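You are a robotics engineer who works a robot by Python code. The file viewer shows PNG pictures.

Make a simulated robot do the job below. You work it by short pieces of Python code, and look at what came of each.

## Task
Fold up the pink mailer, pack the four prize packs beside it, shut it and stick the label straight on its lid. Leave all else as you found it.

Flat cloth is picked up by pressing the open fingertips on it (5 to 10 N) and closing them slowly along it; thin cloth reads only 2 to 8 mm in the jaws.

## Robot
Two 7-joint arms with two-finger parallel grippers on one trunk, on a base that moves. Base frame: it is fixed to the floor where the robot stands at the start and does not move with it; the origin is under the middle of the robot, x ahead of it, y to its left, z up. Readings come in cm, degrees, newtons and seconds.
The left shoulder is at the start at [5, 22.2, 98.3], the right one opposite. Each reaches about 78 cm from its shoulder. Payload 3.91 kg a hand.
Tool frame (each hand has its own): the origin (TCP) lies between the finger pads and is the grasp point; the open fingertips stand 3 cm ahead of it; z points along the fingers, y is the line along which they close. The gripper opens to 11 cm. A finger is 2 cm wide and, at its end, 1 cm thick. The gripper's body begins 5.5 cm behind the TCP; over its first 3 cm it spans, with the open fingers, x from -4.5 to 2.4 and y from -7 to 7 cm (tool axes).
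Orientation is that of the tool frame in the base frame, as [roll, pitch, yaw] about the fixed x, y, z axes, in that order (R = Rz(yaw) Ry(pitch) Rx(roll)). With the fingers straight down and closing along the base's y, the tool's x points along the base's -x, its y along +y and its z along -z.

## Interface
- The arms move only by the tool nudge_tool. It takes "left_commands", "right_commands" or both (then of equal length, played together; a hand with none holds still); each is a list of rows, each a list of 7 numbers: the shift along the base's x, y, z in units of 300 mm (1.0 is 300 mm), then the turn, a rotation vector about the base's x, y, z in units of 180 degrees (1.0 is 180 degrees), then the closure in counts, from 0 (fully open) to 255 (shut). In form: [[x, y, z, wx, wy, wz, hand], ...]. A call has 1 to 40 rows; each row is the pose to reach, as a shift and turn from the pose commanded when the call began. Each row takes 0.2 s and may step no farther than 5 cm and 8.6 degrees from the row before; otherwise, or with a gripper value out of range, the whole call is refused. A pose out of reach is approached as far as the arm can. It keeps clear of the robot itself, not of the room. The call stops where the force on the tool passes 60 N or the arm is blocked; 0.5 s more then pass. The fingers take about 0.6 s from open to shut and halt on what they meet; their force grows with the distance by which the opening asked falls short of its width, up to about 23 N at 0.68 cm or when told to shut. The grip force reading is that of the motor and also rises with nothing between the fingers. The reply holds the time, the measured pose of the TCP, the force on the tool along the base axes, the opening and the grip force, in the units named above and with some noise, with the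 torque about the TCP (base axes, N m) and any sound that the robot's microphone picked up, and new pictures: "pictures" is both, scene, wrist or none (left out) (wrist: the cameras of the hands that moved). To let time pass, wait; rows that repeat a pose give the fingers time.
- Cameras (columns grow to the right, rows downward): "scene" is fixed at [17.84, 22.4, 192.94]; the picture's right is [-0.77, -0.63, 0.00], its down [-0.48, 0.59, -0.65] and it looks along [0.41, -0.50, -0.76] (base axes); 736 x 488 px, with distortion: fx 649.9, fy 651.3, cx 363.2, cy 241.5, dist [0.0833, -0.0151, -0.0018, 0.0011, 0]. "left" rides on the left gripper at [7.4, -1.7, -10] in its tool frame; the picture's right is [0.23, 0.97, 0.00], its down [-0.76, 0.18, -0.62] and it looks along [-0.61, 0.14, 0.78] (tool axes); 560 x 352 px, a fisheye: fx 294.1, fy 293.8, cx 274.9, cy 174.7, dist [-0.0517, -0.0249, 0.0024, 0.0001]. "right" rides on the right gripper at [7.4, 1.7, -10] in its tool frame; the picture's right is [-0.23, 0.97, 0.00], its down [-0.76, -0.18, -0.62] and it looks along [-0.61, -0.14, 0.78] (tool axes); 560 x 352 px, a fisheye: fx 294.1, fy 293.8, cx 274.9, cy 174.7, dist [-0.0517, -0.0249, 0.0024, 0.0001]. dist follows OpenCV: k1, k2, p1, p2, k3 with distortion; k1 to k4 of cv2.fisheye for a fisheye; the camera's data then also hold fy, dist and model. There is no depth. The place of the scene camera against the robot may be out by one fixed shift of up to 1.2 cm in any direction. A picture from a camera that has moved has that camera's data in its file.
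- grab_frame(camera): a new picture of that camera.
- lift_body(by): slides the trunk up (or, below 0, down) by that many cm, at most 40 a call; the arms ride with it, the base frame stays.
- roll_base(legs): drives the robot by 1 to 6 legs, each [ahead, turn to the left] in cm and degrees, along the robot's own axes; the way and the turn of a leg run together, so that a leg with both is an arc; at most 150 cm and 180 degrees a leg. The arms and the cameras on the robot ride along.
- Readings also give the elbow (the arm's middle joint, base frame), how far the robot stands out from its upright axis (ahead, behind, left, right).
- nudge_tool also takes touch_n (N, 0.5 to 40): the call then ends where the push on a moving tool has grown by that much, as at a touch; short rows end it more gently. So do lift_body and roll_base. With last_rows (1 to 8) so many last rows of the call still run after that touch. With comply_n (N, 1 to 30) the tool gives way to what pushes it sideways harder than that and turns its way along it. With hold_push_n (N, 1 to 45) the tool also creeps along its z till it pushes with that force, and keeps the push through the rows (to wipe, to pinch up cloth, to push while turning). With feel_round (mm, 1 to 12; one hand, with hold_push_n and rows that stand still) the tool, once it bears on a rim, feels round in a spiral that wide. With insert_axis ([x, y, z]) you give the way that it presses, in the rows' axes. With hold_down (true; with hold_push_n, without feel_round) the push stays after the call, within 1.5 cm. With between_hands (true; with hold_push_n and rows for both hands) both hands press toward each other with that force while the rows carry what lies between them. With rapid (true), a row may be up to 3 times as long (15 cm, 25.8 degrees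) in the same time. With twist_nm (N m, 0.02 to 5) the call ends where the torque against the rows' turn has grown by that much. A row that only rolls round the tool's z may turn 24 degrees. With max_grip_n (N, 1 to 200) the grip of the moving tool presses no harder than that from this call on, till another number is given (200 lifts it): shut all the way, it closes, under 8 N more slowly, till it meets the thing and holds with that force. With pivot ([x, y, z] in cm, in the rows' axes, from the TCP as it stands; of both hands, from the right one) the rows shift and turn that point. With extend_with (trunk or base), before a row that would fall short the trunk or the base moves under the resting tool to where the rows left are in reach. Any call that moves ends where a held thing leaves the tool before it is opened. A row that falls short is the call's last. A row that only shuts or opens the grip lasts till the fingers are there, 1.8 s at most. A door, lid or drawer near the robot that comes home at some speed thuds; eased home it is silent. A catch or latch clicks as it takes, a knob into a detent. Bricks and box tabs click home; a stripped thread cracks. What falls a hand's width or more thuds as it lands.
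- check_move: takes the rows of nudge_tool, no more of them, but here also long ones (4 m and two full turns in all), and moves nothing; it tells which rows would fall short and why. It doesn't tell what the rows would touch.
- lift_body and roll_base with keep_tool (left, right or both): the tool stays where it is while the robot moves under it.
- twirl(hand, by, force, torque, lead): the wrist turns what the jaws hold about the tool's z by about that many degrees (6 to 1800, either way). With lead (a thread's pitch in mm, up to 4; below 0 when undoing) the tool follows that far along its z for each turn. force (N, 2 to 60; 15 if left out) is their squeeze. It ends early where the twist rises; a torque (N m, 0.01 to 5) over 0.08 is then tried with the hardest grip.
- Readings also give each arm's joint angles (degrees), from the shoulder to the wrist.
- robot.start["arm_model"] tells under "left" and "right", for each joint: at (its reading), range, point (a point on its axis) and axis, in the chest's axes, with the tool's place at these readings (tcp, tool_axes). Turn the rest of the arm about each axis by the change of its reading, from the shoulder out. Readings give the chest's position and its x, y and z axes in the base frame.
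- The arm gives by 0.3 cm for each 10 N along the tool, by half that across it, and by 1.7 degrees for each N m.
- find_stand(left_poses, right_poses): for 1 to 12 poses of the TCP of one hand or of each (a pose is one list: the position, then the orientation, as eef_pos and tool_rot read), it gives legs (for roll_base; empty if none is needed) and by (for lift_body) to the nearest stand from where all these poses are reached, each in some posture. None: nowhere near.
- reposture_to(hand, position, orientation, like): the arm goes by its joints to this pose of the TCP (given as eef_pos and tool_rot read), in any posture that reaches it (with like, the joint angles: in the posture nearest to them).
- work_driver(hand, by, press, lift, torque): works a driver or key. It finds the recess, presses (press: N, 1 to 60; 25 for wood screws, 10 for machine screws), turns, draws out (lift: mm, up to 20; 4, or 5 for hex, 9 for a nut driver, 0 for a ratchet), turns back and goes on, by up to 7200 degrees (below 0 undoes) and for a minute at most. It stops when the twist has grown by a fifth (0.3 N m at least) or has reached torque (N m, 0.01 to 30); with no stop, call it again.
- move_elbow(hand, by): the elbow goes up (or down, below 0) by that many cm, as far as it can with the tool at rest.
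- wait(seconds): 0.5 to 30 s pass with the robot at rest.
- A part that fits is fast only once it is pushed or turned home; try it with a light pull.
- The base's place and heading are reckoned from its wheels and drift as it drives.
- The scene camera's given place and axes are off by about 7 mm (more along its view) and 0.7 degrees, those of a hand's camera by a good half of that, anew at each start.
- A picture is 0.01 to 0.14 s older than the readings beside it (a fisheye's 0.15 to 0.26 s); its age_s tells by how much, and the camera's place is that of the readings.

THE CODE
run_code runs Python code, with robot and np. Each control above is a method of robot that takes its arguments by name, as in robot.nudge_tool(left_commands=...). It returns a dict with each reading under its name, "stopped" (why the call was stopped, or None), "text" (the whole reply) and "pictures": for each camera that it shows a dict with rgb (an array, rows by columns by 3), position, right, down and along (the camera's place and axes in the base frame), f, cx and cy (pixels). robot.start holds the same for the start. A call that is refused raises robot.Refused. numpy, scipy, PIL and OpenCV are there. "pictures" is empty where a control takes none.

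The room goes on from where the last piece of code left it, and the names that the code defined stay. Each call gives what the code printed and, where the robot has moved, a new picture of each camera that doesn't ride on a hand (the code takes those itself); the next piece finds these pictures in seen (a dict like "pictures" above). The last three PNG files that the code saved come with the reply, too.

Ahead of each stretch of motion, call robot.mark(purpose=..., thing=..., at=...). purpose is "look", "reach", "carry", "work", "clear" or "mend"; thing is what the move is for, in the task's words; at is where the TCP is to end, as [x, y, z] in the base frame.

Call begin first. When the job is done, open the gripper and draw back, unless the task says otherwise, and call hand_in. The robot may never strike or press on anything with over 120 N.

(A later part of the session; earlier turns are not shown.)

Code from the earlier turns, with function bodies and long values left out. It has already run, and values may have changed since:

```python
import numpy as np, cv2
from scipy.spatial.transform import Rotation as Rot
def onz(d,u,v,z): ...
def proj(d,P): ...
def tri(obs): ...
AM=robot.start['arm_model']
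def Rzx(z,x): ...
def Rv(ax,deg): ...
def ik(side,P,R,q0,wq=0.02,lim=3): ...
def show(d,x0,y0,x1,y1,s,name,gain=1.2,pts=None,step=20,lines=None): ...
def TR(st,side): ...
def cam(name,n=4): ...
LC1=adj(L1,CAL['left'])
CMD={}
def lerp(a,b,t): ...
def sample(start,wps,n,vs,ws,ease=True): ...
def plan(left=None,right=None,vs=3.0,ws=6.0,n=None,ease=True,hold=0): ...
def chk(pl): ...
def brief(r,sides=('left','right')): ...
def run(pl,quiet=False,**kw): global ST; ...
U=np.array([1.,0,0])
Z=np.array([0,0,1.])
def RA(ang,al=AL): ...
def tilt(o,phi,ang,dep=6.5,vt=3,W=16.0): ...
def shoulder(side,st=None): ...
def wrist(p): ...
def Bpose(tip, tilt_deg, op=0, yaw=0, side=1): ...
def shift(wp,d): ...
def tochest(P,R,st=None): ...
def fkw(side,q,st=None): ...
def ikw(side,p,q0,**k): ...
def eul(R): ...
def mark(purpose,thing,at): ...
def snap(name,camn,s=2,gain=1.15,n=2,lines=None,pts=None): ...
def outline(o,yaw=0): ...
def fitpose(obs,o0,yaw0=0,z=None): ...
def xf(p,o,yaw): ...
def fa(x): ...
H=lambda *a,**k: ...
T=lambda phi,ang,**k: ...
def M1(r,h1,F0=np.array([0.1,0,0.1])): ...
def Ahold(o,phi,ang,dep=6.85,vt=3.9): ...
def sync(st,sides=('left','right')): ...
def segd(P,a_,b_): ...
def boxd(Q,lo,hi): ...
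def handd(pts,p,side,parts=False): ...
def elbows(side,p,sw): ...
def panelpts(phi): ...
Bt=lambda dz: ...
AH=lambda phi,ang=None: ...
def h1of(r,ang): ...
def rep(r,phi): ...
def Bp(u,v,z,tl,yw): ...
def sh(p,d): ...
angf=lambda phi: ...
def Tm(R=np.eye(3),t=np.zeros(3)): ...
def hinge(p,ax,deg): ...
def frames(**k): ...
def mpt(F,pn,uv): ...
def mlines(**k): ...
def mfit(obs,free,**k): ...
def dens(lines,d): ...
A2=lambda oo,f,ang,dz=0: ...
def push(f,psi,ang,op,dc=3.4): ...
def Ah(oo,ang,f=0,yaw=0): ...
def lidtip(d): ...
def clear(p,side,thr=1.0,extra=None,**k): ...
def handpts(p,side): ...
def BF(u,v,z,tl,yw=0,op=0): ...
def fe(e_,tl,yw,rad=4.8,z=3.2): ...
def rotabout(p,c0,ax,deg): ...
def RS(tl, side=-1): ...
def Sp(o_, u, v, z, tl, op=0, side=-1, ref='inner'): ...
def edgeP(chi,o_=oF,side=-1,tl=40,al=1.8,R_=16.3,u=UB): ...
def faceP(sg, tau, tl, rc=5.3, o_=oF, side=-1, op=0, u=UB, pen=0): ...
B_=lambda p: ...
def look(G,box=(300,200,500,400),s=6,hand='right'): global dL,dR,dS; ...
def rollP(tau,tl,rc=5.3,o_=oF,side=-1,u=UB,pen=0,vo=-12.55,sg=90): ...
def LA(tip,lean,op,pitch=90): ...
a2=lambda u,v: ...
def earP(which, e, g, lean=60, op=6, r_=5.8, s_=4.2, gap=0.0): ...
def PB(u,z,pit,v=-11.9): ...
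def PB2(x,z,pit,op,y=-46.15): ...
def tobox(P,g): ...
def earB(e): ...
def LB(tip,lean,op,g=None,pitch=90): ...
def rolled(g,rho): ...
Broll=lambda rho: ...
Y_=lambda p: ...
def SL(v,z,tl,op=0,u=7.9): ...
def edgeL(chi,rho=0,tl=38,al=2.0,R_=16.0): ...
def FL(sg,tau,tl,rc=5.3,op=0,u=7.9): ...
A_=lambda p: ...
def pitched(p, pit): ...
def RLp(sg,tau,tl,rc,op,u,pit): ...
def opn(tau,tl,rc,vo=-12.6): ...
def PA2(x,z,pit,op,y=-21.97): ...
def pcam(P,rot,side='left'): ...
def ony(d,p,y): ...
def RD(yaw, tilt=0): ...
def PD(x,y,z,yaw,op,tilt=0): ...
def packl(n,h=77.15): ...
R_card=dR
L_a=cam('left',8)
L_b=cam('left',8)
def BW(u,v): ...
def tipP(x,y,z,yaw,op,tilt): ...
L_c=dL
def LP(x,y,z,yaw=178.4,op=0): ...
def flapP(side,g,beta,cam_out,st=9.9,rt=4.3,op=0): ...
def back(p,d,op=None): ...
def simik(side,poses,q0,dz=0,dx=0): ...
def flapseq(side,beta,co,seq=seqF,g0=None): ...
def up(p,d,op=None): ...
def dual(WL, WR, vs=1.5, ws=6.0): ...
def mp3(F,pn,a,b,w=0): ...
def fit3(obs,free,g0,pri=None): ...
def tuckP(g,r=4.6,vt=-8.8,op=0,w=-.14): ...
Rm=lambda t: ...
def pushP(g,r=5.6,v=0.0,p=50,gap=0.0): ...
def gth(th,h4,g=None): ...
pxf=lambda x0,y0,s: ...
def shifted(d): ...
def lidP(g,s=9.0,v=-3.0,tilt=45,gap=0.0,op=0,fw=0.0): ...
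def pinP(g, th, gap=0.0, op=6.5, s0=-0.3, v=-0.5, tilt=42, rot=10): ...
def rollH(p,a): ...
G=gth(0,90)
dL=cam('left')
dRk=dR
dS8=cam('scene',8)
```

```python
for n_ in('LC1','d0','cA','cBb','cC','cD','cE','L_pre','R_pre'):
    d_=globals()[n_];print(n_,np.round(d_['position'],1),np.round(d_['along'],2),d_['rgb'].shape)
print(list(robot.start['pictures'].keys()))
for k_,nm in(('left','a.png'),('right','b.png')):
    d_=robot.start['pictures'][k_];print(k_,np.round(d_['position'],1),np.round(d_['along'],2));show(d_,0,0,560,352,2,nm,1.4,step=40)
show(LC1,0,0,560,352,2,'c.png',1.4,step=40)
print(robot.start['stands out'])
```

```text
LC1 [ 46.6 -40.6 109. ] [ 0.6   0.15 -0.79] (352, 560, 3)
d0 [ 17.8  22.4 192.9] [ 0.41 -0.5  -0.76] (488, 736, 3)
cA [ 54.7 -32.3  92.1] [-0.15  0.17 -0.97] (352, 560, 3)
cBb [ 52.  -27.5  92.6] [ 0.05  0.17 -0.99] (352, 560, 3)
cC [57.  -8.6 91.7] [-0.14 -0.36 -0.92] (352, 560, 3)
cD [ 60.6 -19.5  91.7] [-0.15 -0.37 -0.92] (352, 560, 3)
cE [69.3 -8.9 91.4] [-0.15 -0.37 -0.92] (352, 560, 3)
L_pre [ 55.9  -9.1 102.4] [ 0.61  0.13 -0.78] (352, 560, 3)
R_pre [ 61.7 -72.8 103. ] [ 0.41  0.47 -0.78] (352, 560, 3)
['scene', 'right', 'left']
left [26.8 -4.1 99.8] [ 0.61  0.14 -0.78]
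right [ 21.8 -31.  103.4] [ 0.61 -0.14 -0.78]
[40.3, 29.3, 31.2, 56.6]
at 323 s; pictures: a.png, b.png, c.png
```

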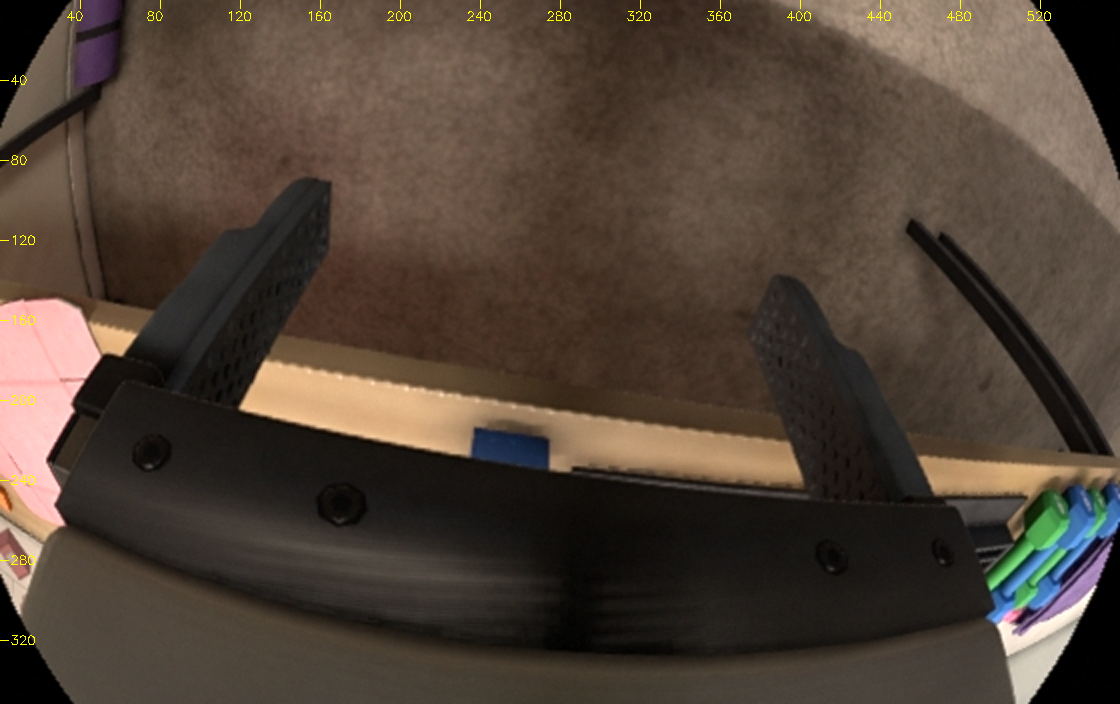

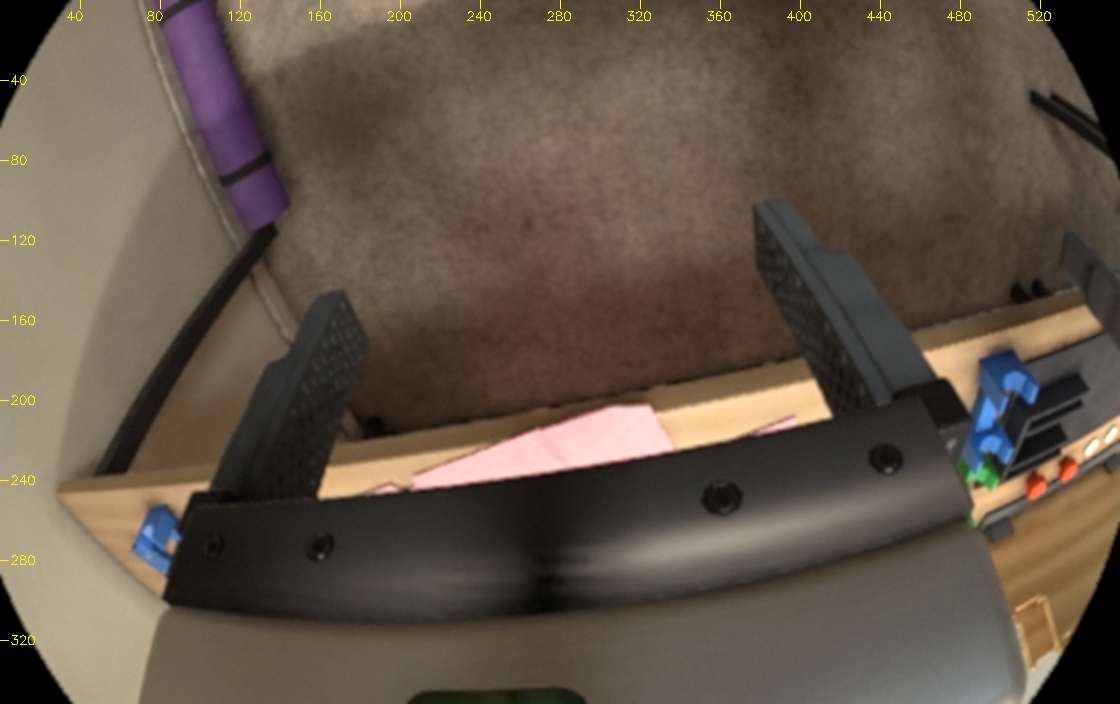

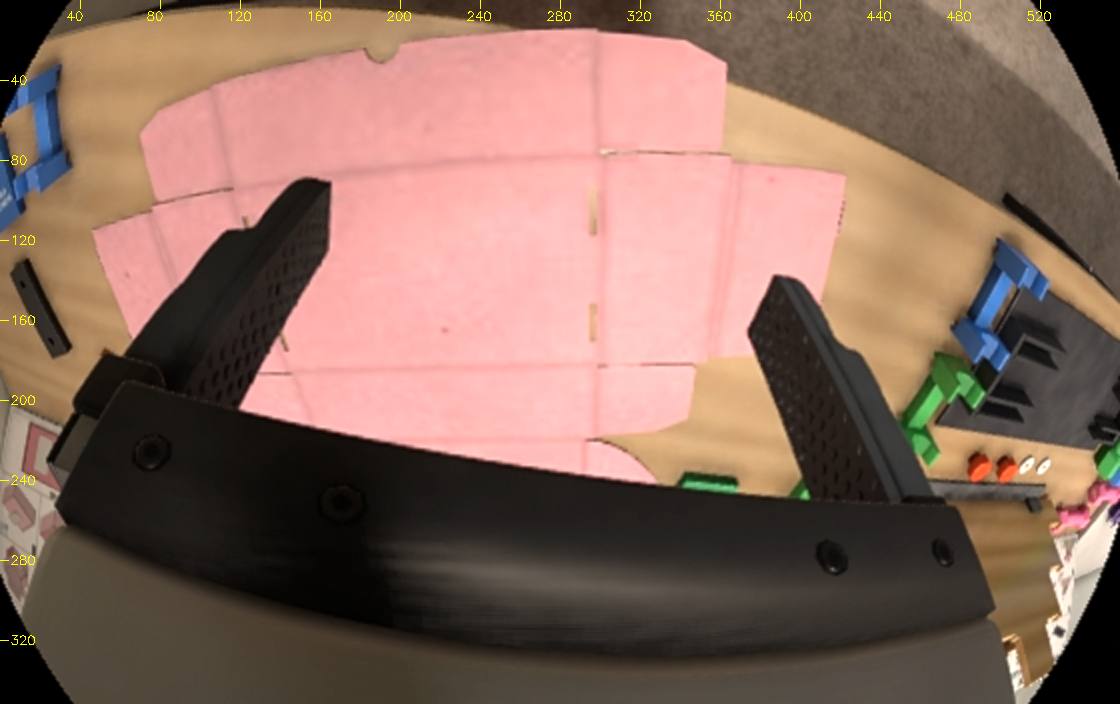

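```python
print('table leg',onz(robot.start['pictures']['left'],456,110,0).round(0))
dL0=dL
mark('work','lid of the pink mailer',CMD['right'][0])
r=robot.wait(seconds=2);print(r['right_wrist_force'],r['right_ft_torque'])
mark('clear','lid of the pink mailer',CMD['right'][0]+[0,0,6.5])
r=robot.lift_body(by=6.5);ST=r;sync(r);brief(r);print(r['chest position'])
dS=shifted(cam('scene',3));dR=cam('right');dL=cam('left')
show(dS,290,230,500,440,5,'s.png',1.3,lines=dens(mlines(**G),dS))
show(dL,0,0,560,352,2,'a.png',1.3,step=40)
show(dR,0,0,560,352,2,'b.png',1.4,step=40)
```

```text
table leg [51. 83.  0.]
[-0.3, 0.4, 9.5] [0.14, -0.02, -0.01]
t 326.6 stopped: None
  left pos [51.85, -33.22, 99.45] rot [180.0, -39.8, -3.9] F [-0.4, -0.2, -0.5] T [-0.01, 0.01, 0.0] open 0.02 grip 1.4 
     q [105.7, 23.2, -86.4, 133.9, -111.3, 97.6, 104.1] elbow [47.75, -4.68, 114.93]
  right pos [69.61, -35.76, 92.58] rot [-177.8, 48.1, -102.4] F [0.0, -0.7, 0.0] T [-0.02, -0.02, 0.0] open 6.49 grip 0.1 
     q [69.2, 27.1, -63.0, 86.7, 87.8, -60.2, -25.5] elbow [47.78, -70.73, 98.44]
[16.12, -37.24, 107.25]
at 327 s; pictures: scene, s.png, a.png, b.png
```

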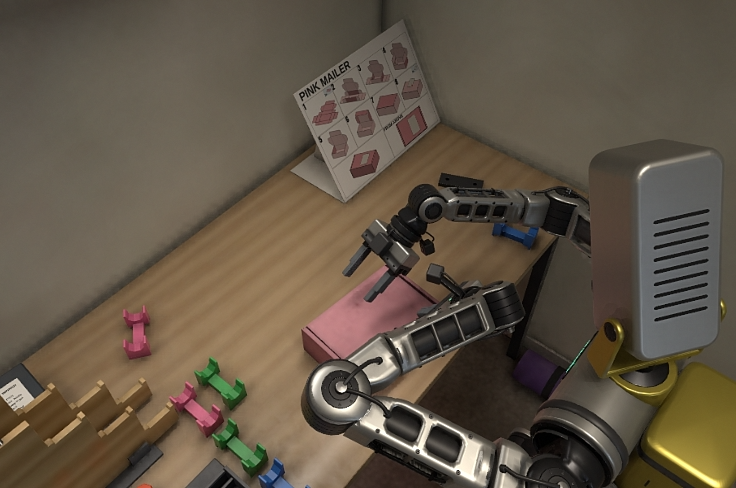

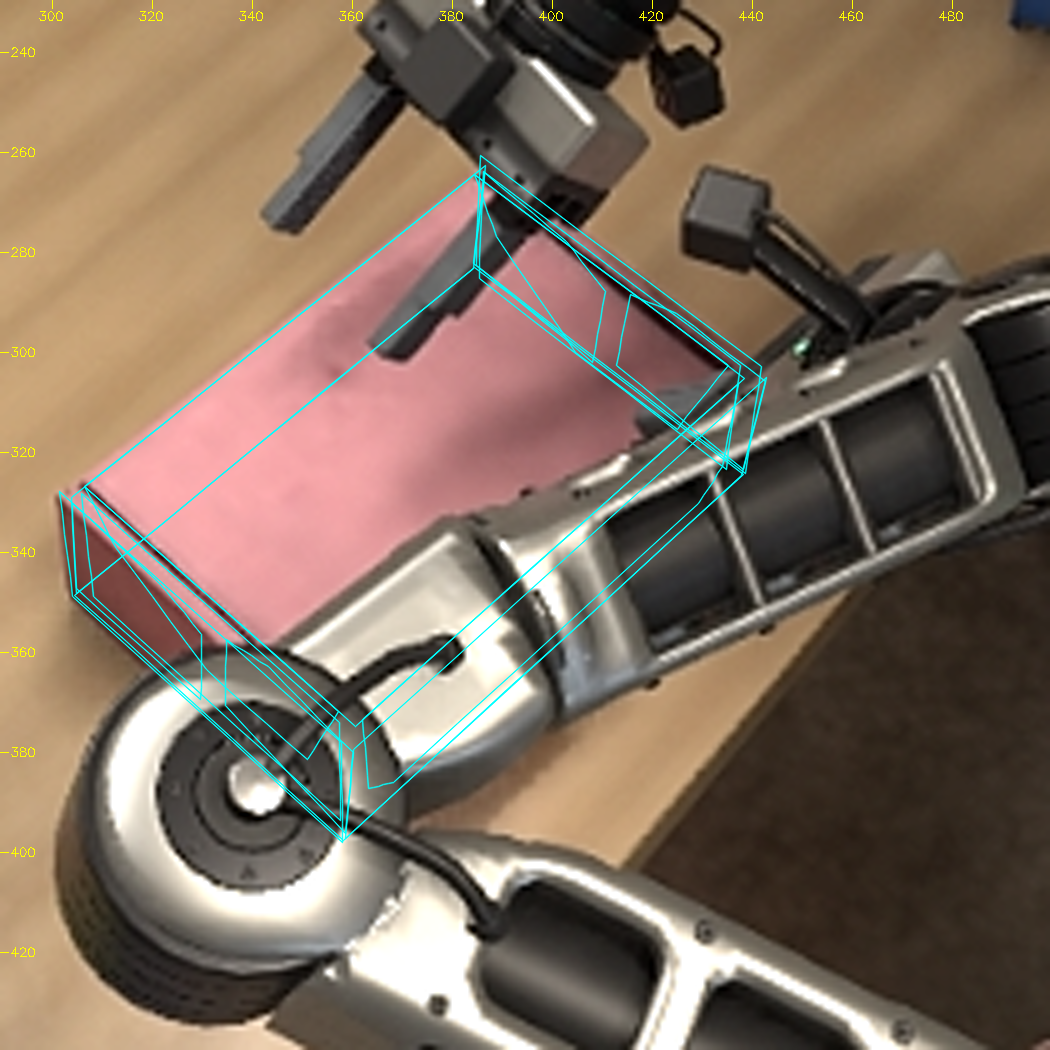

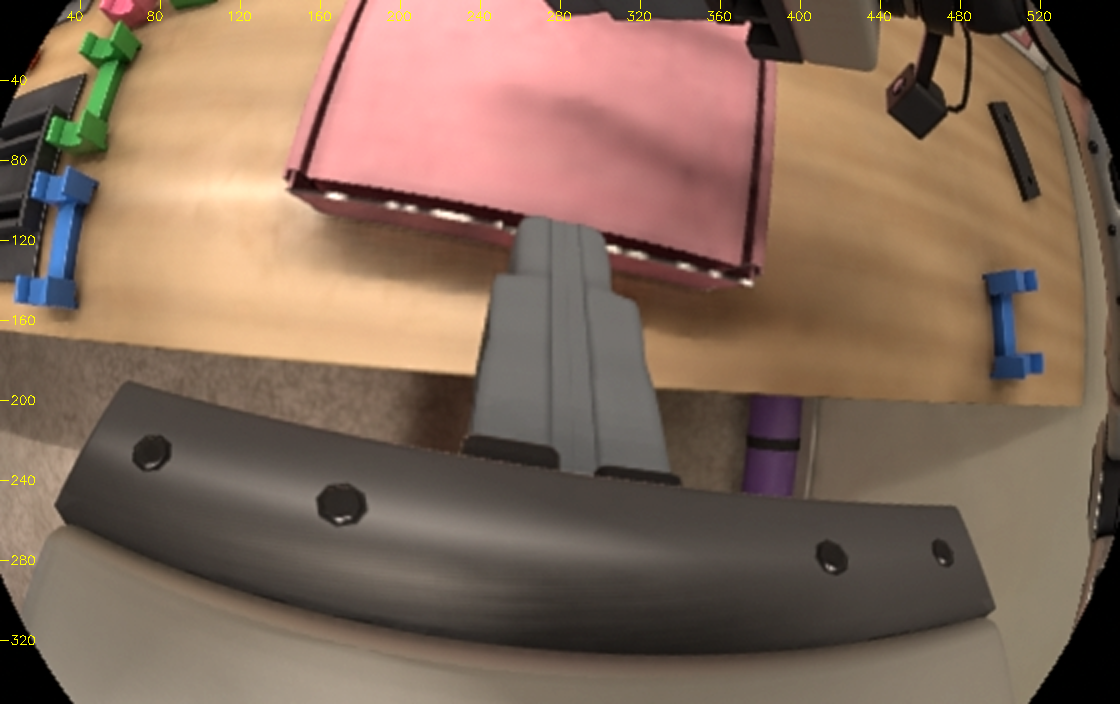

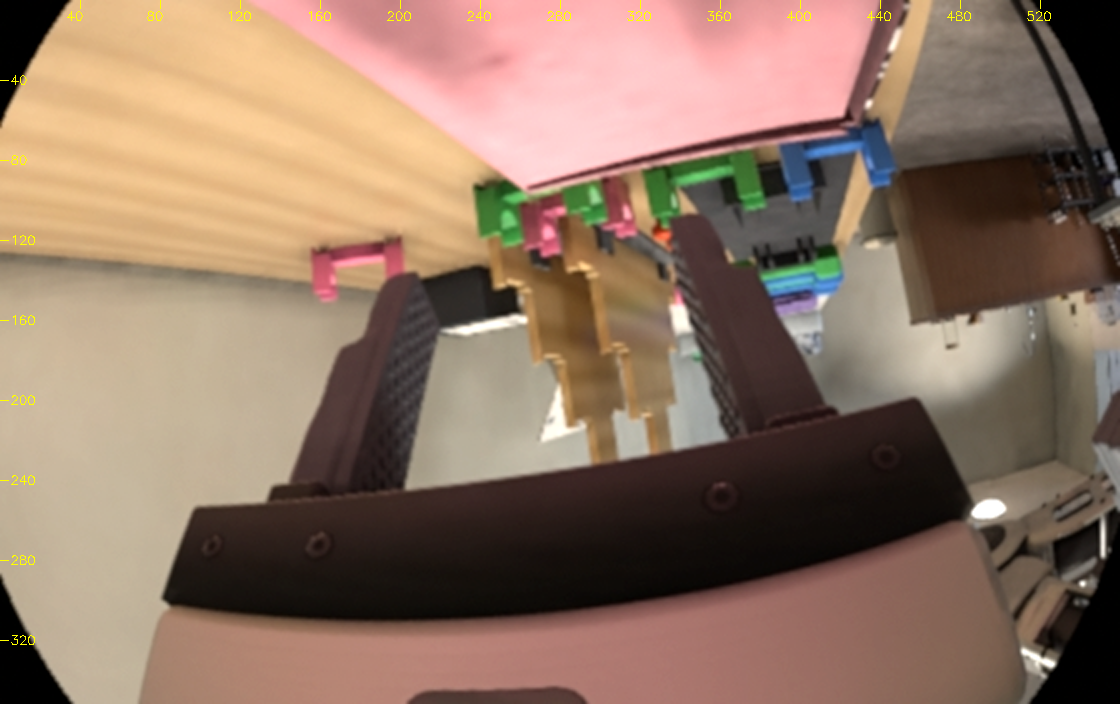

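```python
def stand(x,y,psi,z=None):
    st=dict(ST);st['chest position']=np.array([x,y,z or ST['chest position'][2]]);st['chest axes']=Rv(Z,psi).T.tolist();return st
def simst(side,seq,q0,wq=0.02):
    q=np.array(q0,float);out=[]
    for p,st in seq:
        P,R=tochest(p[0],p[1],st);q,e,a_,_=ik(side,P,R,q,wq=wq);out.append((q.copy(),e,a_,fkw(side,q,st)[2][3]))
    return out
def labP(tip,tilt=10,yaw=0,op=2.4):
    t=np.radians(tilt);Q=Rv(Z,yaw);z=Q@np.array([0,np.cos(t),-np.sin(t)]);return (np.array(tip,float)-3*z,Rzx(z,Q@U),op)
bx,by,bp=ST['robot x, y, heading'];print(bx,by,bp)
R0=CMD['right']
seq=[(R0,stand(bx,by,p)) for p in(1,15,30,45,60)]
D=27*np.array([np.cos(np.radians(60)),np.sin(np.radians(60)),0])
hov=labP([96.5,10,95],20,-6)
pre=(hov[0]-D,hov[1],hov[2]);print('pre',pre[0].round(1))
seq+=[(lerp(R0,pre,t),stand(bx,by,60)) for t in(.2,.4,.6,.8,1)]
st2=stand(bx+D[0],by+D[1],60)
fin=labP([97.8,21.5,83.3],10,-4);mid=labP([97.4,16,84.6],12,-4)
seq+=[(lerp(hov,mid,t),st2) for t in(0,.33,.66,1)]+[(fin,st2)]
for (p,st),(q,e,a_,el) in zip(seq,simst('right',seq,ST['right_joint angles'])): print(p[0].round(1),q.round(0),round(e,2),round(a_,1),el.round(0))
rr=robot.find_stand(right_poses=[list(fin[0])+list(Rot.from_matrix(fin[1]).as_euler('xyz',degrees=True))]);print(rr['text'] if isinstance(rr,dict) else rr)
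```

```text
16.16 -37.64 1.1
pre [ 82.7 -16.2  96. ]
[ 69.6 -35.8  92.6] [ 69.  26. -63.  86.  88. -60. -25.] 0.0 0.0 [ 48. -71.  98.]
[ 69.6 -35.8  92.6] [ 64.  49. -59. 102.  87. -57. -17.] 0.0 0.0 [ 51. -73.  99.]
[ 69.6 -35.8  92.6] [ 58.  76. -57. 115.  92. -46. -13.] 0.0 0.0 [ 53. -75. 103.]
[ 69.6 -35.8  92.6] [ 60. 106. -70. 125. 105. -31. -20.] 0.01 0.0 [ 52. -74. 111.]
[ 69.6 -35.8  92.6] [ 74. 133. -88. 130. 118. -31. -36.] 0.01 0.0 [ 49. -72. 112.]
[ 72.2 -31.8  93.3] [ 77. 125. -89. 126. 111. -27. -47.] 0.0 0.0 [ 53. -70. 111.]
[ 74.8 -27.9  94. ] [ 82. 117. -92. 121. 109. -24. -63.] 0.0 0.0 [ 56. -68. 109.]
[ 77.5 -24.   94.6] [ 90. 108. -98. 113. 114. -22. -87.] 0.01 0.1 [ 59. -65. 107.]
[ 80.1 -20.1  95.3] [  99.  100. -106.  102.  129.  -23. -120.] 0.01 0.1 [ 62. -62. 106.]
[ 82.7 -16.2  96. ] [  97.   90. -106.   90.  151.  -26. -158.] 0.02 0.2 [ 65. -57. 107.]
[96.2  7.2 96. ] [  97.   90. -106.   89.  152.  -26. -158.] 0.01 0.1 [ 78. -34. 107.]
[96.5  9.1 92.5] [  41.   84.  -52.   85.  159.  -25. -169.] 0.08 0.5 [ 79. -32. 104.]
[96.9 11.1 88.9] [  22.   71.  -28.   78.  147.  -28. -169.] 0.01 0.1 [ 78. -30.  98.]
[97.2 13.1 85.2] [  20.   56.  -15.   69.  132.  -36. -169.] 0.01 0.1 [ 76. -27.  92.]
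[97.6 18.6 83.8] [  30.   41.   -8.   57.  114.  -43. -169.] 0.02 0.1 [ 75. -19.  89.]
legs: [[0.0, 33.7], [27.04, 0.0], [0.0, 26.3]]
by: -20.0
at 327 s; pictures: scene
```

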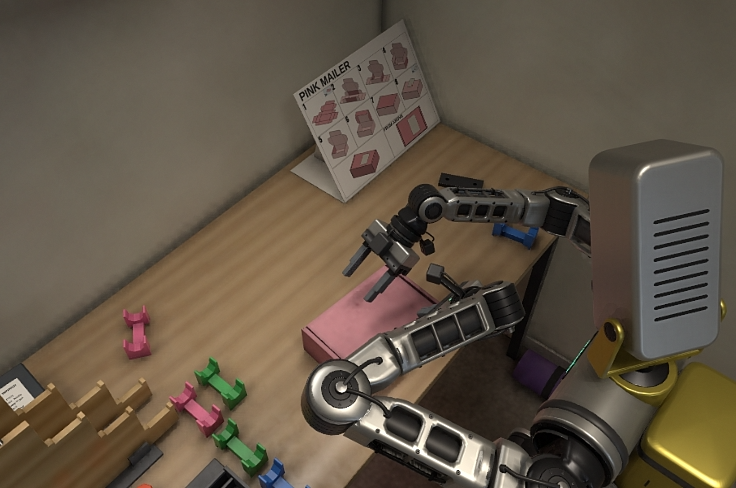

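```python
hov=labP([96.5,7,96],20,-6);pre=(hov[0]-D,hov[1],hov[2]);st1=stand(bx,by,60)
qa=simst('right',seq[:5],ST['right_joint angles'])[-1][0]
for q0 in([70,90,-80,90,-30,26,20],[97,90,-106,90,-29,26,22],[45,90,-55,90,-20,26,10]):
    o=simst('right',[(pre,st1)]+[(lerp(hov,mid,t),st2) for t in(0,.5,1)]+[(fin,st2)],q0)
    print([ (q.round(0).tolist(),round(e,2),el.round(0).tolist()) for q,e,a_,el in (o[0],o[-1])])
qb=simst('right',[(pre,st1)],[80,90,-90,90,-30,26,20])[0][0]
for t in np.linspace(0,1,9):
    q=qa+(qb-qa)*t;P,R,pts=fkw('right',q,st1);print(round(t,2),P.round(1),R[:,2].round(2),'cam z',round((P+R@[8.2,1.9,-11])[2],1),clear((P,R,6.5),'right',4,**G))
print(AM['right']['range'])
```

```text
[([71.0, 95.0, -80.0, 91.0, -25.0, 29.0, 20.0], np.float64(0.0), [64.0, -60.0, 108.0]), ([53.0, 59.0, -70.0, 57.0, 7.0, 31.0, -24.0], np.float64(0.0), [80.0, -21.0, 98.0])]
[([98.0, 95.0, -104.0, 91.0, -31.0, 30.0, 24.0], np.float64(0.0), [63.0, -60.0, 107.0]), ([63.0, 60.0, -89.0, 57.0, 26.0, 32.0, -34.0], np.float64(0.0), [80.0, -21.0, 100.0])]
[([44.0, 96.0, -56.0, 91.0, -18.0, 28.0, 14.0], np.float64(0.0), [64.0, -59.0, 109.0]), ([44.0, 56.0, -53.0, 57.0, -12.0, 31.0, -13.0], np.float64(0.0), [79.0, -22.0, 95.0])]
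0.0 [ 69.6 -35.8  92.6] [ 0.2   0.72 -0.67] cam z 93.8 []
0.12 [ 75.5 -35.2  93.4] [ 0.39  0.7  -0.6 ] cam z 93.4 []
0.25 [ 80.2 -33.9  95.5] [ 0.52  0.71 -0.48] cam z 93.8 []
0.38 [ 83.3 -31.8  97.9] [ 0.57  0.75 -0.33] cam z 94.8 []
0.5 [ 84.8 -29.1 100.1] [ 0.55  0.81 -0.2 ] cam z 96.1 []
0.62 [ 84.9 -26.1 101.4] [ 0.46  0.88 -0.13] cam z 97.5 []
0.75 [ 84.1 -23.2 101.3] [ 0.33  0.94 -0.12] cam z 98.5 []
0.88 [ 83.2 -20.8  99.8] [ 0.2   0.96 -0.2 ] cam z 99.0 []
1.0 [ 82.7 -19.2  97. ] [ 0.1   0.93 -0.34] cam z 99.0 []
[[-66.0, 170.0], [-23.0, 147.0], [-147.0, 147.0], [2.0, 144.0], [-164.0, 164.0], [-115.0, 115.0], [-172.0, 172.0]]
at 327 s; pictures: none, as the robot has not moved
```

```python
mark('reach','shipping label',fin[0])
r=robot.roll_base(legs=[[0,59]],keep_tool='right');ST=r;sync(r);brief(r);print(r['robot x, y, heading'],r['chest position'])
eul=lambda R:[float(a) for a in Rot.from_matrix(R).as_euler('xyz',degrees=True)]
bx,by,bp=r['robot x, y, heading']
D=27*np.array([np.cos(np.radians(bp)),np.sin(np.radians(bp)),0]);pre=(hov[0]-D,hov[1],hov[2])
qa=np.array(r['right_joint angles']);qb,e,_,el=simst('right',[(pre,ST)],[70,92,-80,90,-26,28,20])[0];print(qb.round(0),e,pre[0])
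for t in np.linspace(0,1,7):
    q=qa+(qb-qa)*t;P,R,pts=fkw('right',q);print(round(t,2),P.round(1),'cam z',round((P+R@[8.2,1.9,-11])[2],1),clear((P,R,6.5),'right',4,**G),pts[3].round(0))
```

```text
t 335.4 stopped: None
  left pos [31.4, -4.8, 99.5] rot [-179.5, -39.9, 53.9] F [0.3, 0.0, -0.1] T [-0.04, -0.02, -0.01] open 0.02 grip 0.8 
     q [105.3, 22.8, -86.5, 133.9, -111.7, 98.1, 104.0] elbow [5.13, 6.87, 115.06]
  right pos [69.55, -36.68, 92.7] rot [-177.5, 48.6, -103.2] F [-0.2, 0.2, -0.2] T [-0.01, 0.02, -0.02] open 6.49 grip 0.1 
     q [65.7, 134.5, -86.1, 129.9, 128.8, -25.8, -46.7] elbow [48.31, -70.86, 115.81]
[16.15, -37.29, 59.1] [16.1, -37.27, 107.38]
[ 71.  94. -79.  92. -26.  28.  20.] 0.0003898354534585448 [ 82.33971232 -18.97138711  97.02606043]
0.0 [ 69.5 -36.7  92.7] cam z 93.7 [] [ 48. -71. 116.]
0.17 [ 76.7 -35.8  93.7] cam z 93.5 [] [ 51. -70. 114.]
0.33 [ 81.8 -33.2  96.6] cam z 94.5 [] [ 54. -69. 113.]
0.5 [ 84.2 -29.4  99.6] cam z 96.2 [] [ 57. -67. 111.]
0.67 [ 84.2 -25.2 101.1] cam z 97.9 [] [ 59. -65. 110.]
0.83 [ 83.  -21.5 100.2] cam z 98.9 [] [ 62. -62. 109.]
1.0 [ 82.3 -19.   97. ] cam z 99.0 [] [ 63. -60. 108.]
at 335 s; pictures: scene
```

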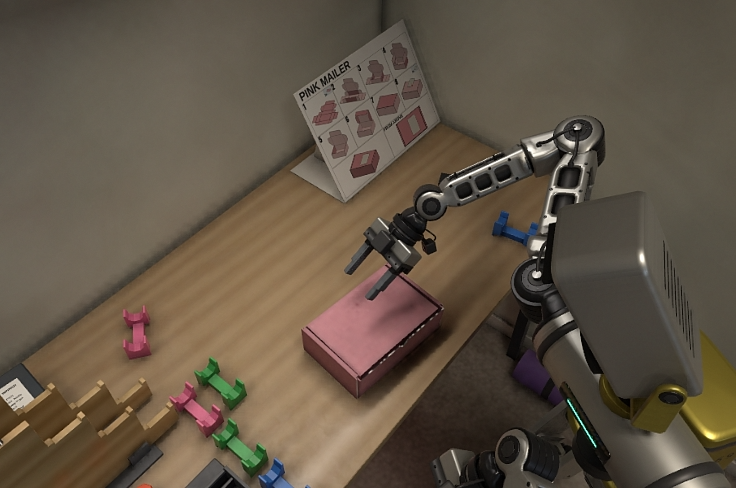

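```python
S_shut=cam('scene',6)
r=robot.reposture_to(hand='right',position=[float(x) for x in pre[0]],orientation=eul(pre[1]),like=[float(x) for x in qb]);ST=r;sync(r);brief(r)
dS=cam('scene',4);dR=cam('right')
P,R=TR(ST,'right');op=r['right_opening']/2
fp=np.array([P+R@[ex,sy*op,3] for ex in(-1,1) for sy in(-1,1)])
show(dS,180,200,460,420,4,'s.png',1.3,pts=proj(dS,fp))
show(dR,0,0,560,352,2,'b.png',1.4,step=40)
```

```text
t 339.3 stopped: None
  left pos [31.39, -4.79, 99.5] rot [-179.5, -39.9, 53.9] F [0.5, -0.2, 0.3] T [0.0, -0.03, 0.01] open 0.02 grip 0.7 
     q [105.4, 22.9, -86.4, 133.9, -111.6, 98.1, 104.0] elbow [5.13, 6.87, 115.06]
  right pos [82.34, -18.88, 97.05] rot [-110.1, -0.2, -6.1] F [0.3, 0.8, 0.1] T [0.0, 0.05, -0.03] open 6.49 grip 0.1 
     q [64.4, 94.1, -73.4, 92.2, -25.0, 27.7, 19.5] elbow [63.63, -59.62, 108.12]
at 339 s; pictures: scene, s.png, b.png
```

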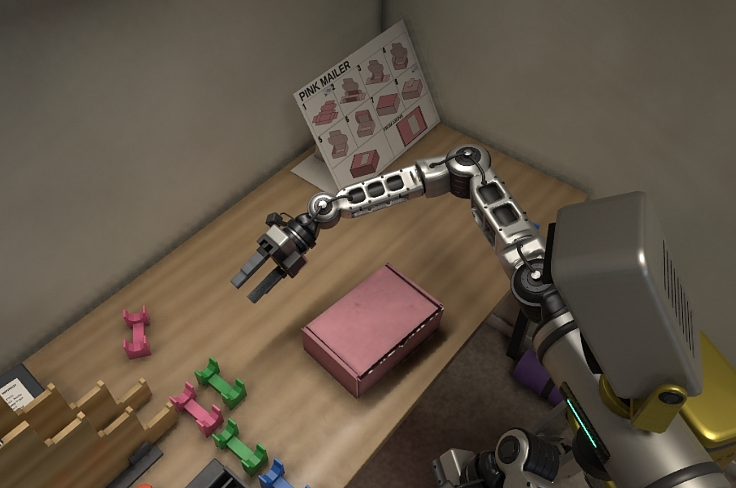

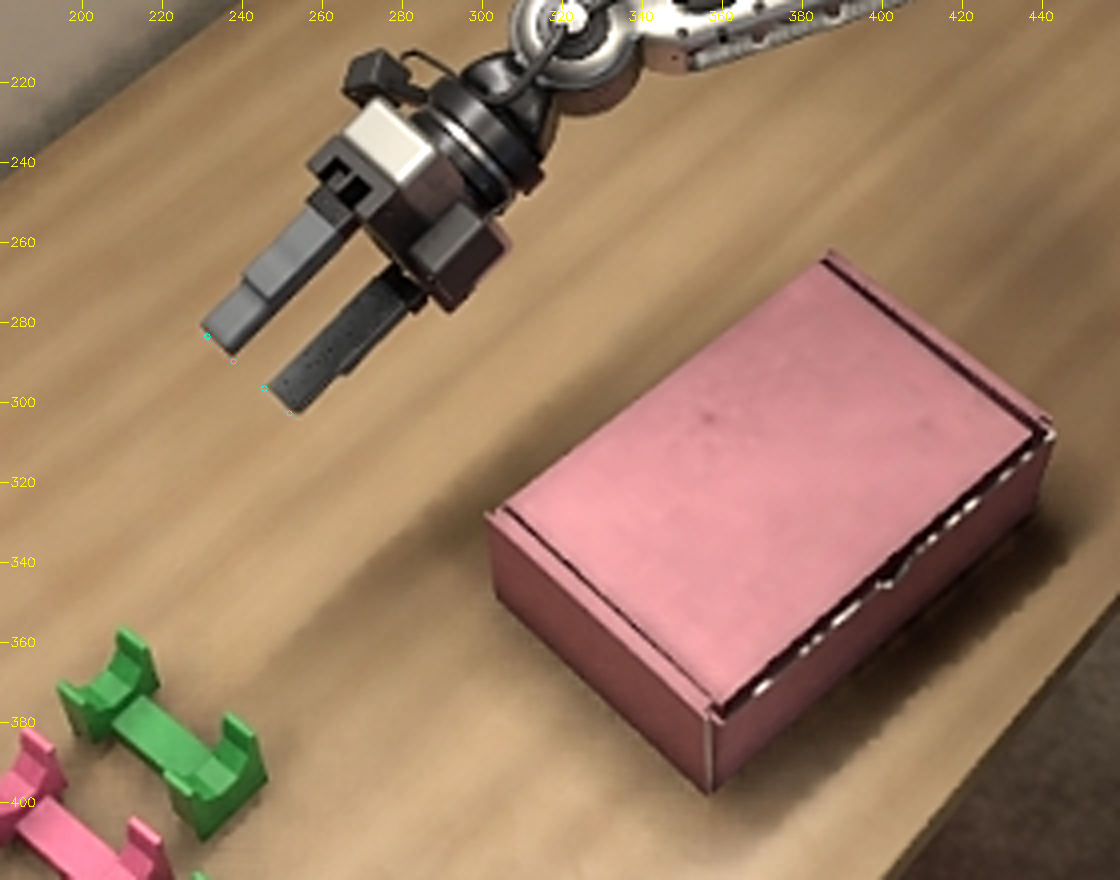

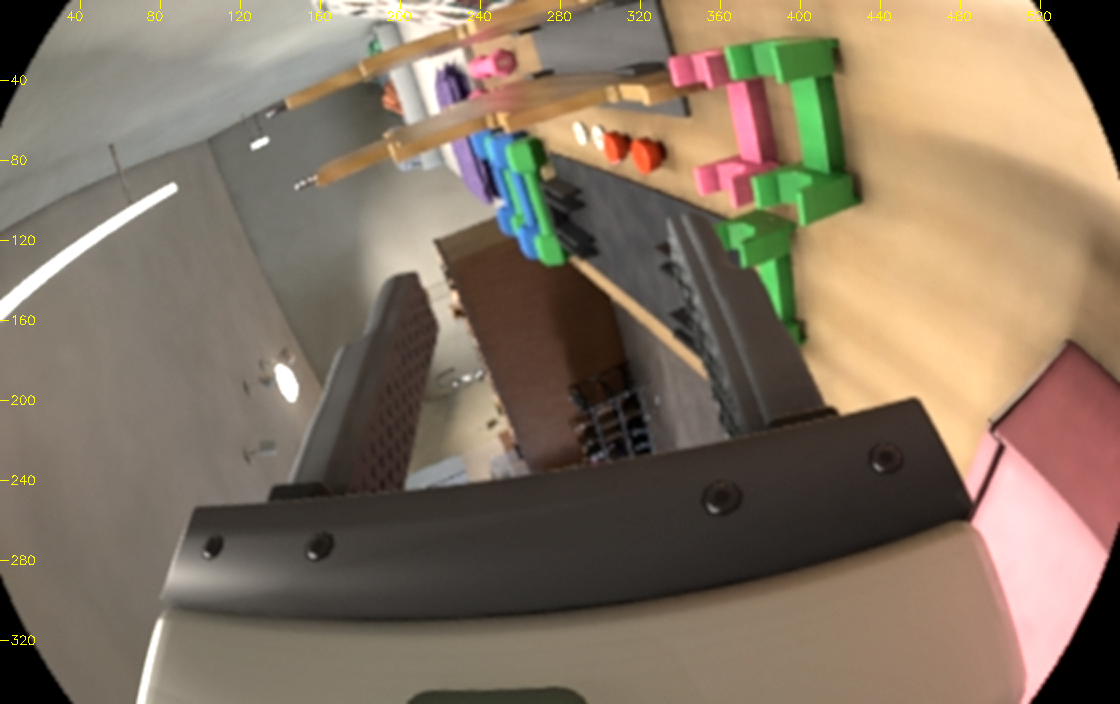

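```python
mark('reach','shipping label',fin[0])
r=robot.roll_base(legs=[[27,0]]);ST=r;sync(r);brief(r);print(r['robot x, y, heading'],r['chest position'])
dS=cam('scene',4);dR=cam('right')
P,R=TR(ST,'right');op=r['right_opening']/2
fp=np.array([P+R@[ex,sy*op,3] for ex in(-1,1) for sy in(-1,1)])
show(dS,0,240,260,470,4,'s.png',1.3,pts=proj(dS,fp))
show(dR,0,0,560,352,2,'b.png',1.4,step=40)
```

```text
t 341.4 stopped: None
  left pos [45.36, 18.3, 99.58] rot [-179.5, -39.9, 53.9] F [-0.2, 0.0, -0.5] T [-0.01, 0.02, 0.03] open 0.02 grip 0.6 
     q [105.4, 22.9, -86.4, 133.9, -111.6, 98.1, 104.0] elbow [19.01, 29.93, 115.19]
  right pos [96.26, 4.31, 97.01] rot [-110.0, -0.2, -6.2] F [0.4, -0.3, 0.2] T [-0.02, 0.0, -0.02] open 6.49 grip 0.1 
     q [64.4, 94.2, -73.4, 92.2, -25.0, 27.7, 19.5] elbow [77.46, -36.51, 107.92]
[29.88, -14.38, 59.2] [30.03, -14.22, 107.38]
at 341 s; pictures: scene, s.png, b.png
```

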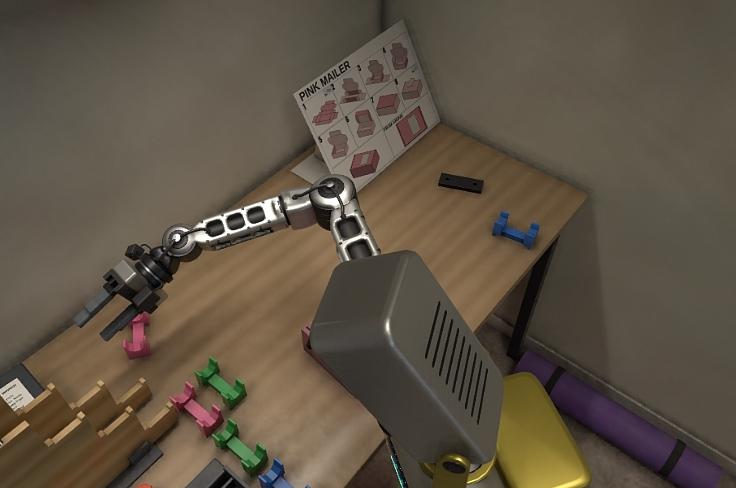

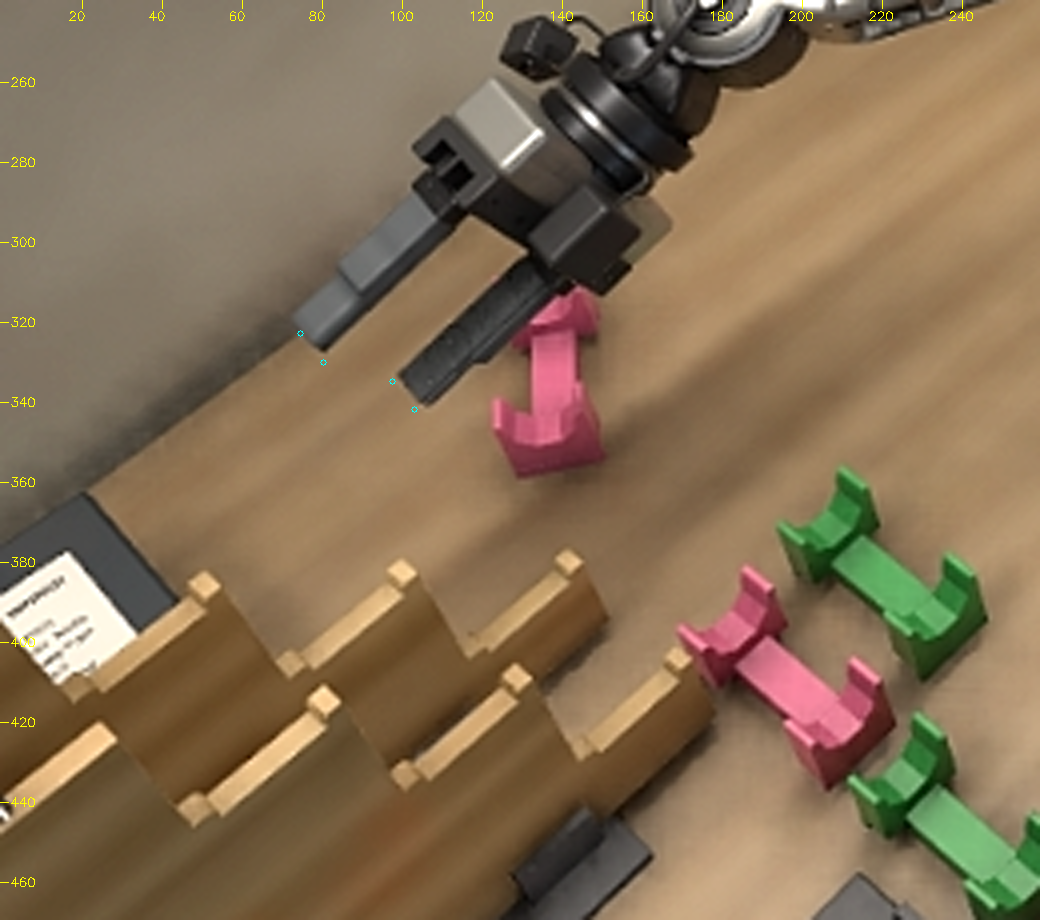

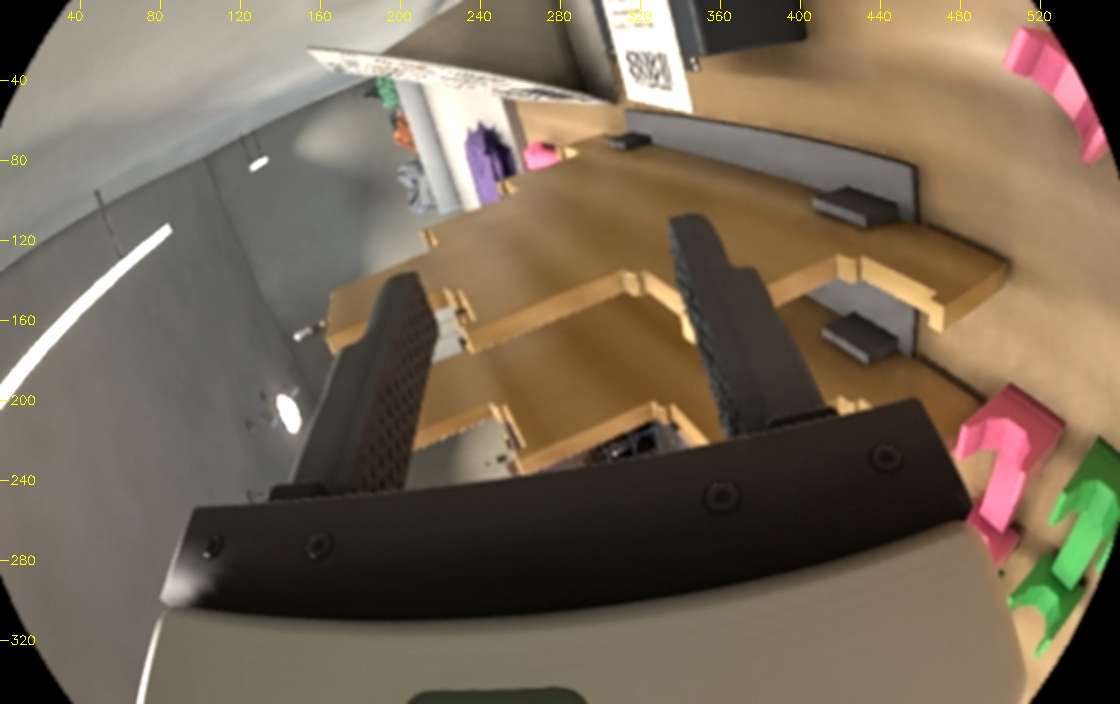

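```python
R_l1=dR
show(dR,290,0,480,130,6,'b.png',1.4,step=10)
print(dR['position'].round(2))
for z in(83,83.5,84,84.5): print(z,onz(dR,346,56.5,z).round(1),onz(dR,313,49.5,z).round(1))
print(tri([(dR,346,56.5),(L_a,533.5,271)]),tri([(dR,313,49.5),(L_a,547,269)]))
print('block front right bottom',onz(dR,402.5,19,76).round(1),'top',tri([(dR,353,27.5),(L_a,512,288)]))
print('rack base plate',onz(dR,458,82,76.4).round(1),onz(dR,313,55,76.4).round(1),'plate foot',onz(dR,505,131,76).round(1),onz(dR,459,111,76.4).round(1))
print('P0',tri([(dR,471,165),(dS,141.5,380)]),'pink holder',onz(dR,502,32,80.3).round(1),onz(dR,543,82,80.3).round(1))
```

```text
[102.73  -6.5   98.72]
83 [96.2 20.7 83. ] [96.5 28.8 83. ]
83.5 [96.4 19.8 83.5] [96.7 27.7 83.5]
84 [96.7 19.  84. ] [96.9 26.6 84. ]
84.5 [96.9 18.1 84.5] [97.1 25.5 84.5]
(array([96.36, 20.25, 83.21]), [0.05, 0.05]) (array([96.68, 27.79, 83.34]), [0.12, 0.12])
block front right bottom [99.7 18.2 76. ] top (array([99.64, 17.78, 83.17]), [0.01, 0.01])
rack base plate [93.9 10.6 76.4] [92.7 44.3 76.4] plate foot [90.9  4.6 76. ] [90.9 10.5 76.4]
P0 (array([90.47,  4.39, 82.7 ]), [0.21, 0.21]) pink holder [100.5   2.7  80.3] [98.  -0.9 80.3]
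at 341 s; pictures: b.png
```

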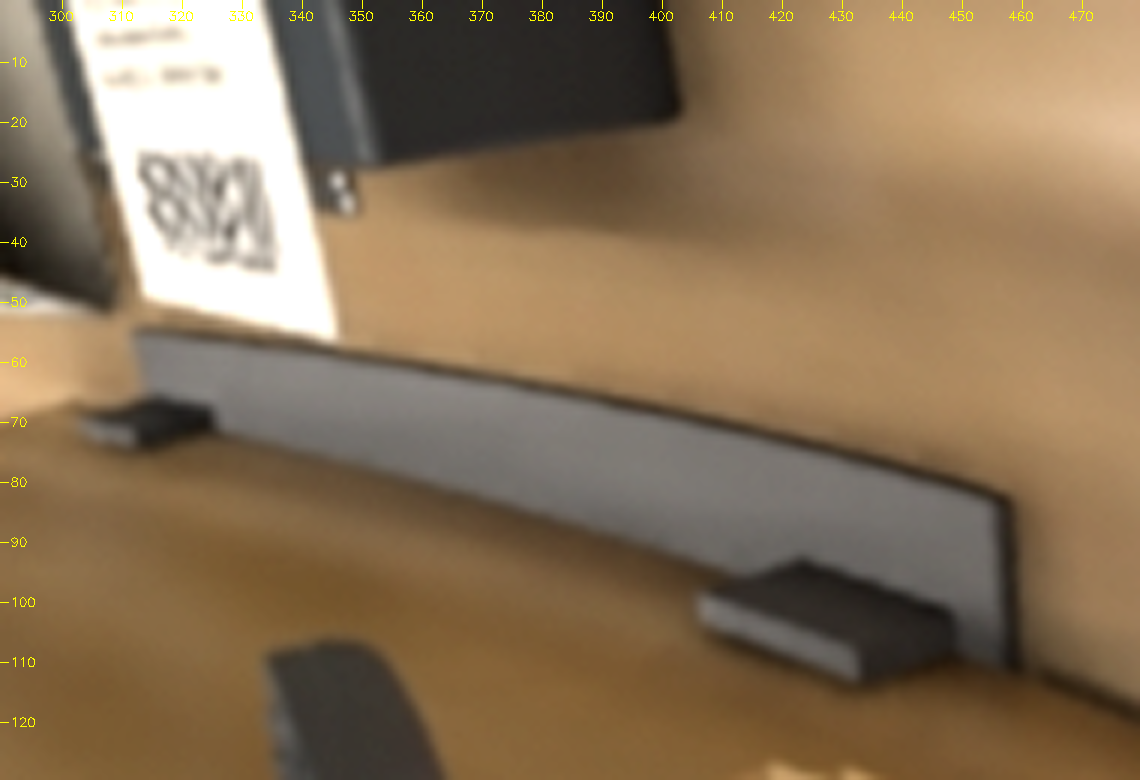

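```python
def boxpts(x0,x1,y0,y1,z0,z1,d=0.7):
    g_=np.meshgrid(np.linspace(x0,x1,max(2,int((x1-x0)/d)+1)),np.linspace(y0,y1,max(2,int((y1-y0)/d)+1)),np.linspace(z0,z1,max(2,int((z1-z0)/d)+1)));return np.c_[g_[0].ravel(),g_[1].ravel(),g_[2].ravel()]
OBS={'rack':np.concatenate([boxpts(89.7,91.0,3.9+6.6*i,10.5+6.6*i,76,82.8+8*i) for i in range(4)]+[boxpts(91,92,11.5,15.5,76,79.5)]),
     'pink':np.concatenate([boxpts(97.5,102.5,-1.5,3,76,80.5),boxpts(102,111,-8,1,76,80.5)]),
     'block':np.concatenate([boxpts(99.6,111,17.6,30,76,83.2),boxpts(98.8,99.6,18.6,29,82.4,83.2,.4)])}
def clr(p,side='right',thr=1.5):
    return ['%s-%s:%.1f'%(pt,k_,dv) for k_,pts in OBS.items() for pt,dv in handd(pts,p,side,'fingers').items() if dv<thr]
W1=labP([97.1,15.5,86.2],15,0,2.6);W2=labP([97.05,18.8,83.6],12,0,2.6);W3=labP([97.05,21.8,83.15],10,0,2.6)
CMD['right']=(CMD['right'][0],CMD['right'][1],6.5)
pl=plan(right=[labP([97.1,10.5,91.5],18,-2,4),W1],vs=2.2)
full=pl['right']+sample(W1,[W2,W3],7,1,3)
for b,(q,e,a_,el) in zip(full,simst('right',[(b,ST) for b in full],ST['right_joint angles'])): print(b[0].round(1),clr(b),q.round(0),round(e,2),el.round(0))
rr=chk({'right':full})
```

```text
[96.5  5.2 95.8] [] [ 64.  92. -74.  90. -21.  28.  14.] 0.0 [ 78. -35. 107.]
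[96.7  6.5 94. ] [] [ 62.  88. -75.  86. -16.  29.   8.] 0.0 [ 79. -34. 106.]
[97.   8.2 91.8] [] [ 60.  83. -74.  81. -11.  31.   0.] 0.0 [ 79. -32. 105.]
[97.  10.1 89.7] [] [ 57.  78. -73.  76.  -7.  31.  -5.] 0.0 [ 80. -30. 104.]
[97.1 11.6 88.1] [] [ 55.  74. -72.  72.  -5.  32.  -9.] 0.0 [ 80. -28. 102.]
[97.1 12.6 87. ] [] [ 54.  71. -71.  69.  -4.  33. -11.] 0.0 [ 80. -27. 101.]
[97.1 13.2 86.5] [] [ 53.  70. -71.  68.  -3.  33. -12.] 0.0 [ 80. -27. 101.]
[97.1 13.9 85.9] [] [ 52.  68. -70.  66.  -2.  33. -14.] 0.0 [ 80. -26. 100.]
[97.1 14.9 85.1] ['body-pink:0.8', 'f1-block:1.3'] [ 52.  65. -69.  63.  -1.  34. -16.] 0.0 [ 80. -25.  99.]
[97.  15.9 84.2] ['body-pink:1.4', 'f1-block:0.8'] [ 51.  62. -68.  60.  -1.  34. -18.] 0.0 [ 80. -24.  98.]
[97.  17.2 84. ] ['body-rack:1.0', 'f1-block:0.8'] [ 52.  60. -68.  57.  -1.  35. -19.] 0.0 [ 80. -22.  98.]
[97.  18.1 83.8] ['body-rack:0.5', 'f1-block:0.7'] [ 52.  58. -67.  55.  -1.  35. -19.] 0.0 [ 80. -21.  97.]
[97.  18.8 83.7] ['body-rack:0.5', 'f1-block:0.7', 'f-1-block:1.4'] [ 52.  56. -67.  53.  -1.  36. -19.] 0.0 [ 80. -21.  97.]
every row is in reach
at 341 s; pictures: scene
```

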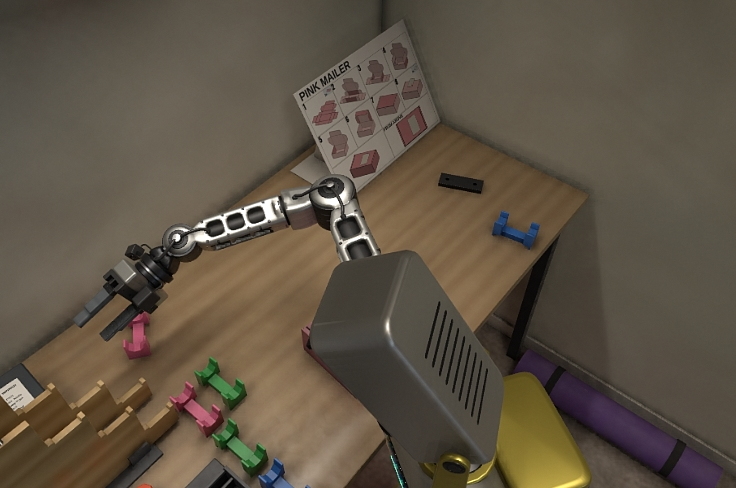

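```python
W1=labP([97.1,16.8,85.4],15,0,2.6)
pl=plan(right=[labP([97.1,11,91.5],18,-2,4),W1],vs=2.2)
print([clr(b) for b in pl['right']])
mark('reach','shipping label',W3[0])
r=run(pl)
dS=cam('scene',4);dR=cam('right');R_l2=dR
show(dS,0,270,260,470,4,'s.png',1.3)
show(dR,0,0,560,352,2,'b.png',1.3,step=40,pts=proj(dR,np.array([[96.36,20.25,83.25],[96.68,27.8,83.3],[99.64,17.78,83.17]])))
```

```text
[[], [], [], [], [], [], []]
t 343.9 stopped: None
  left pos [45.39, 18.33, 99.59] rot [-179.5, -39.9, 53.9] F [-0.4, 0.2, 0.3] T [-0.03, 0.02, 0.01] open 0.02 grip 0.9 
     q [105.4, 22.9, -86.4, 133.9, -111.6, 98.1, 104.0] elbow [19.01, 29.93, 115.19]
  right pos [97.03, 13.89, 86.03] rot [-104.9, -0.2, -0.1] F [0.1, 0.0, 0.9] T [0.02, 0.04, -0.01] open 2.6 grip 0.0 
     q [53.8, 68.8, -71.2, 67.2, -3.8, 32.1, -12.1] elbow [80.31, -26.02, 100.61]
  >> right joints allow a turn about the tool's z of: [210.0, -190.0]
  err right [-0.07 -0.01 -0.15] [ 0.1 -0.2 -0.1]
at 344 s; pictures: scene, s.png, b.png
```

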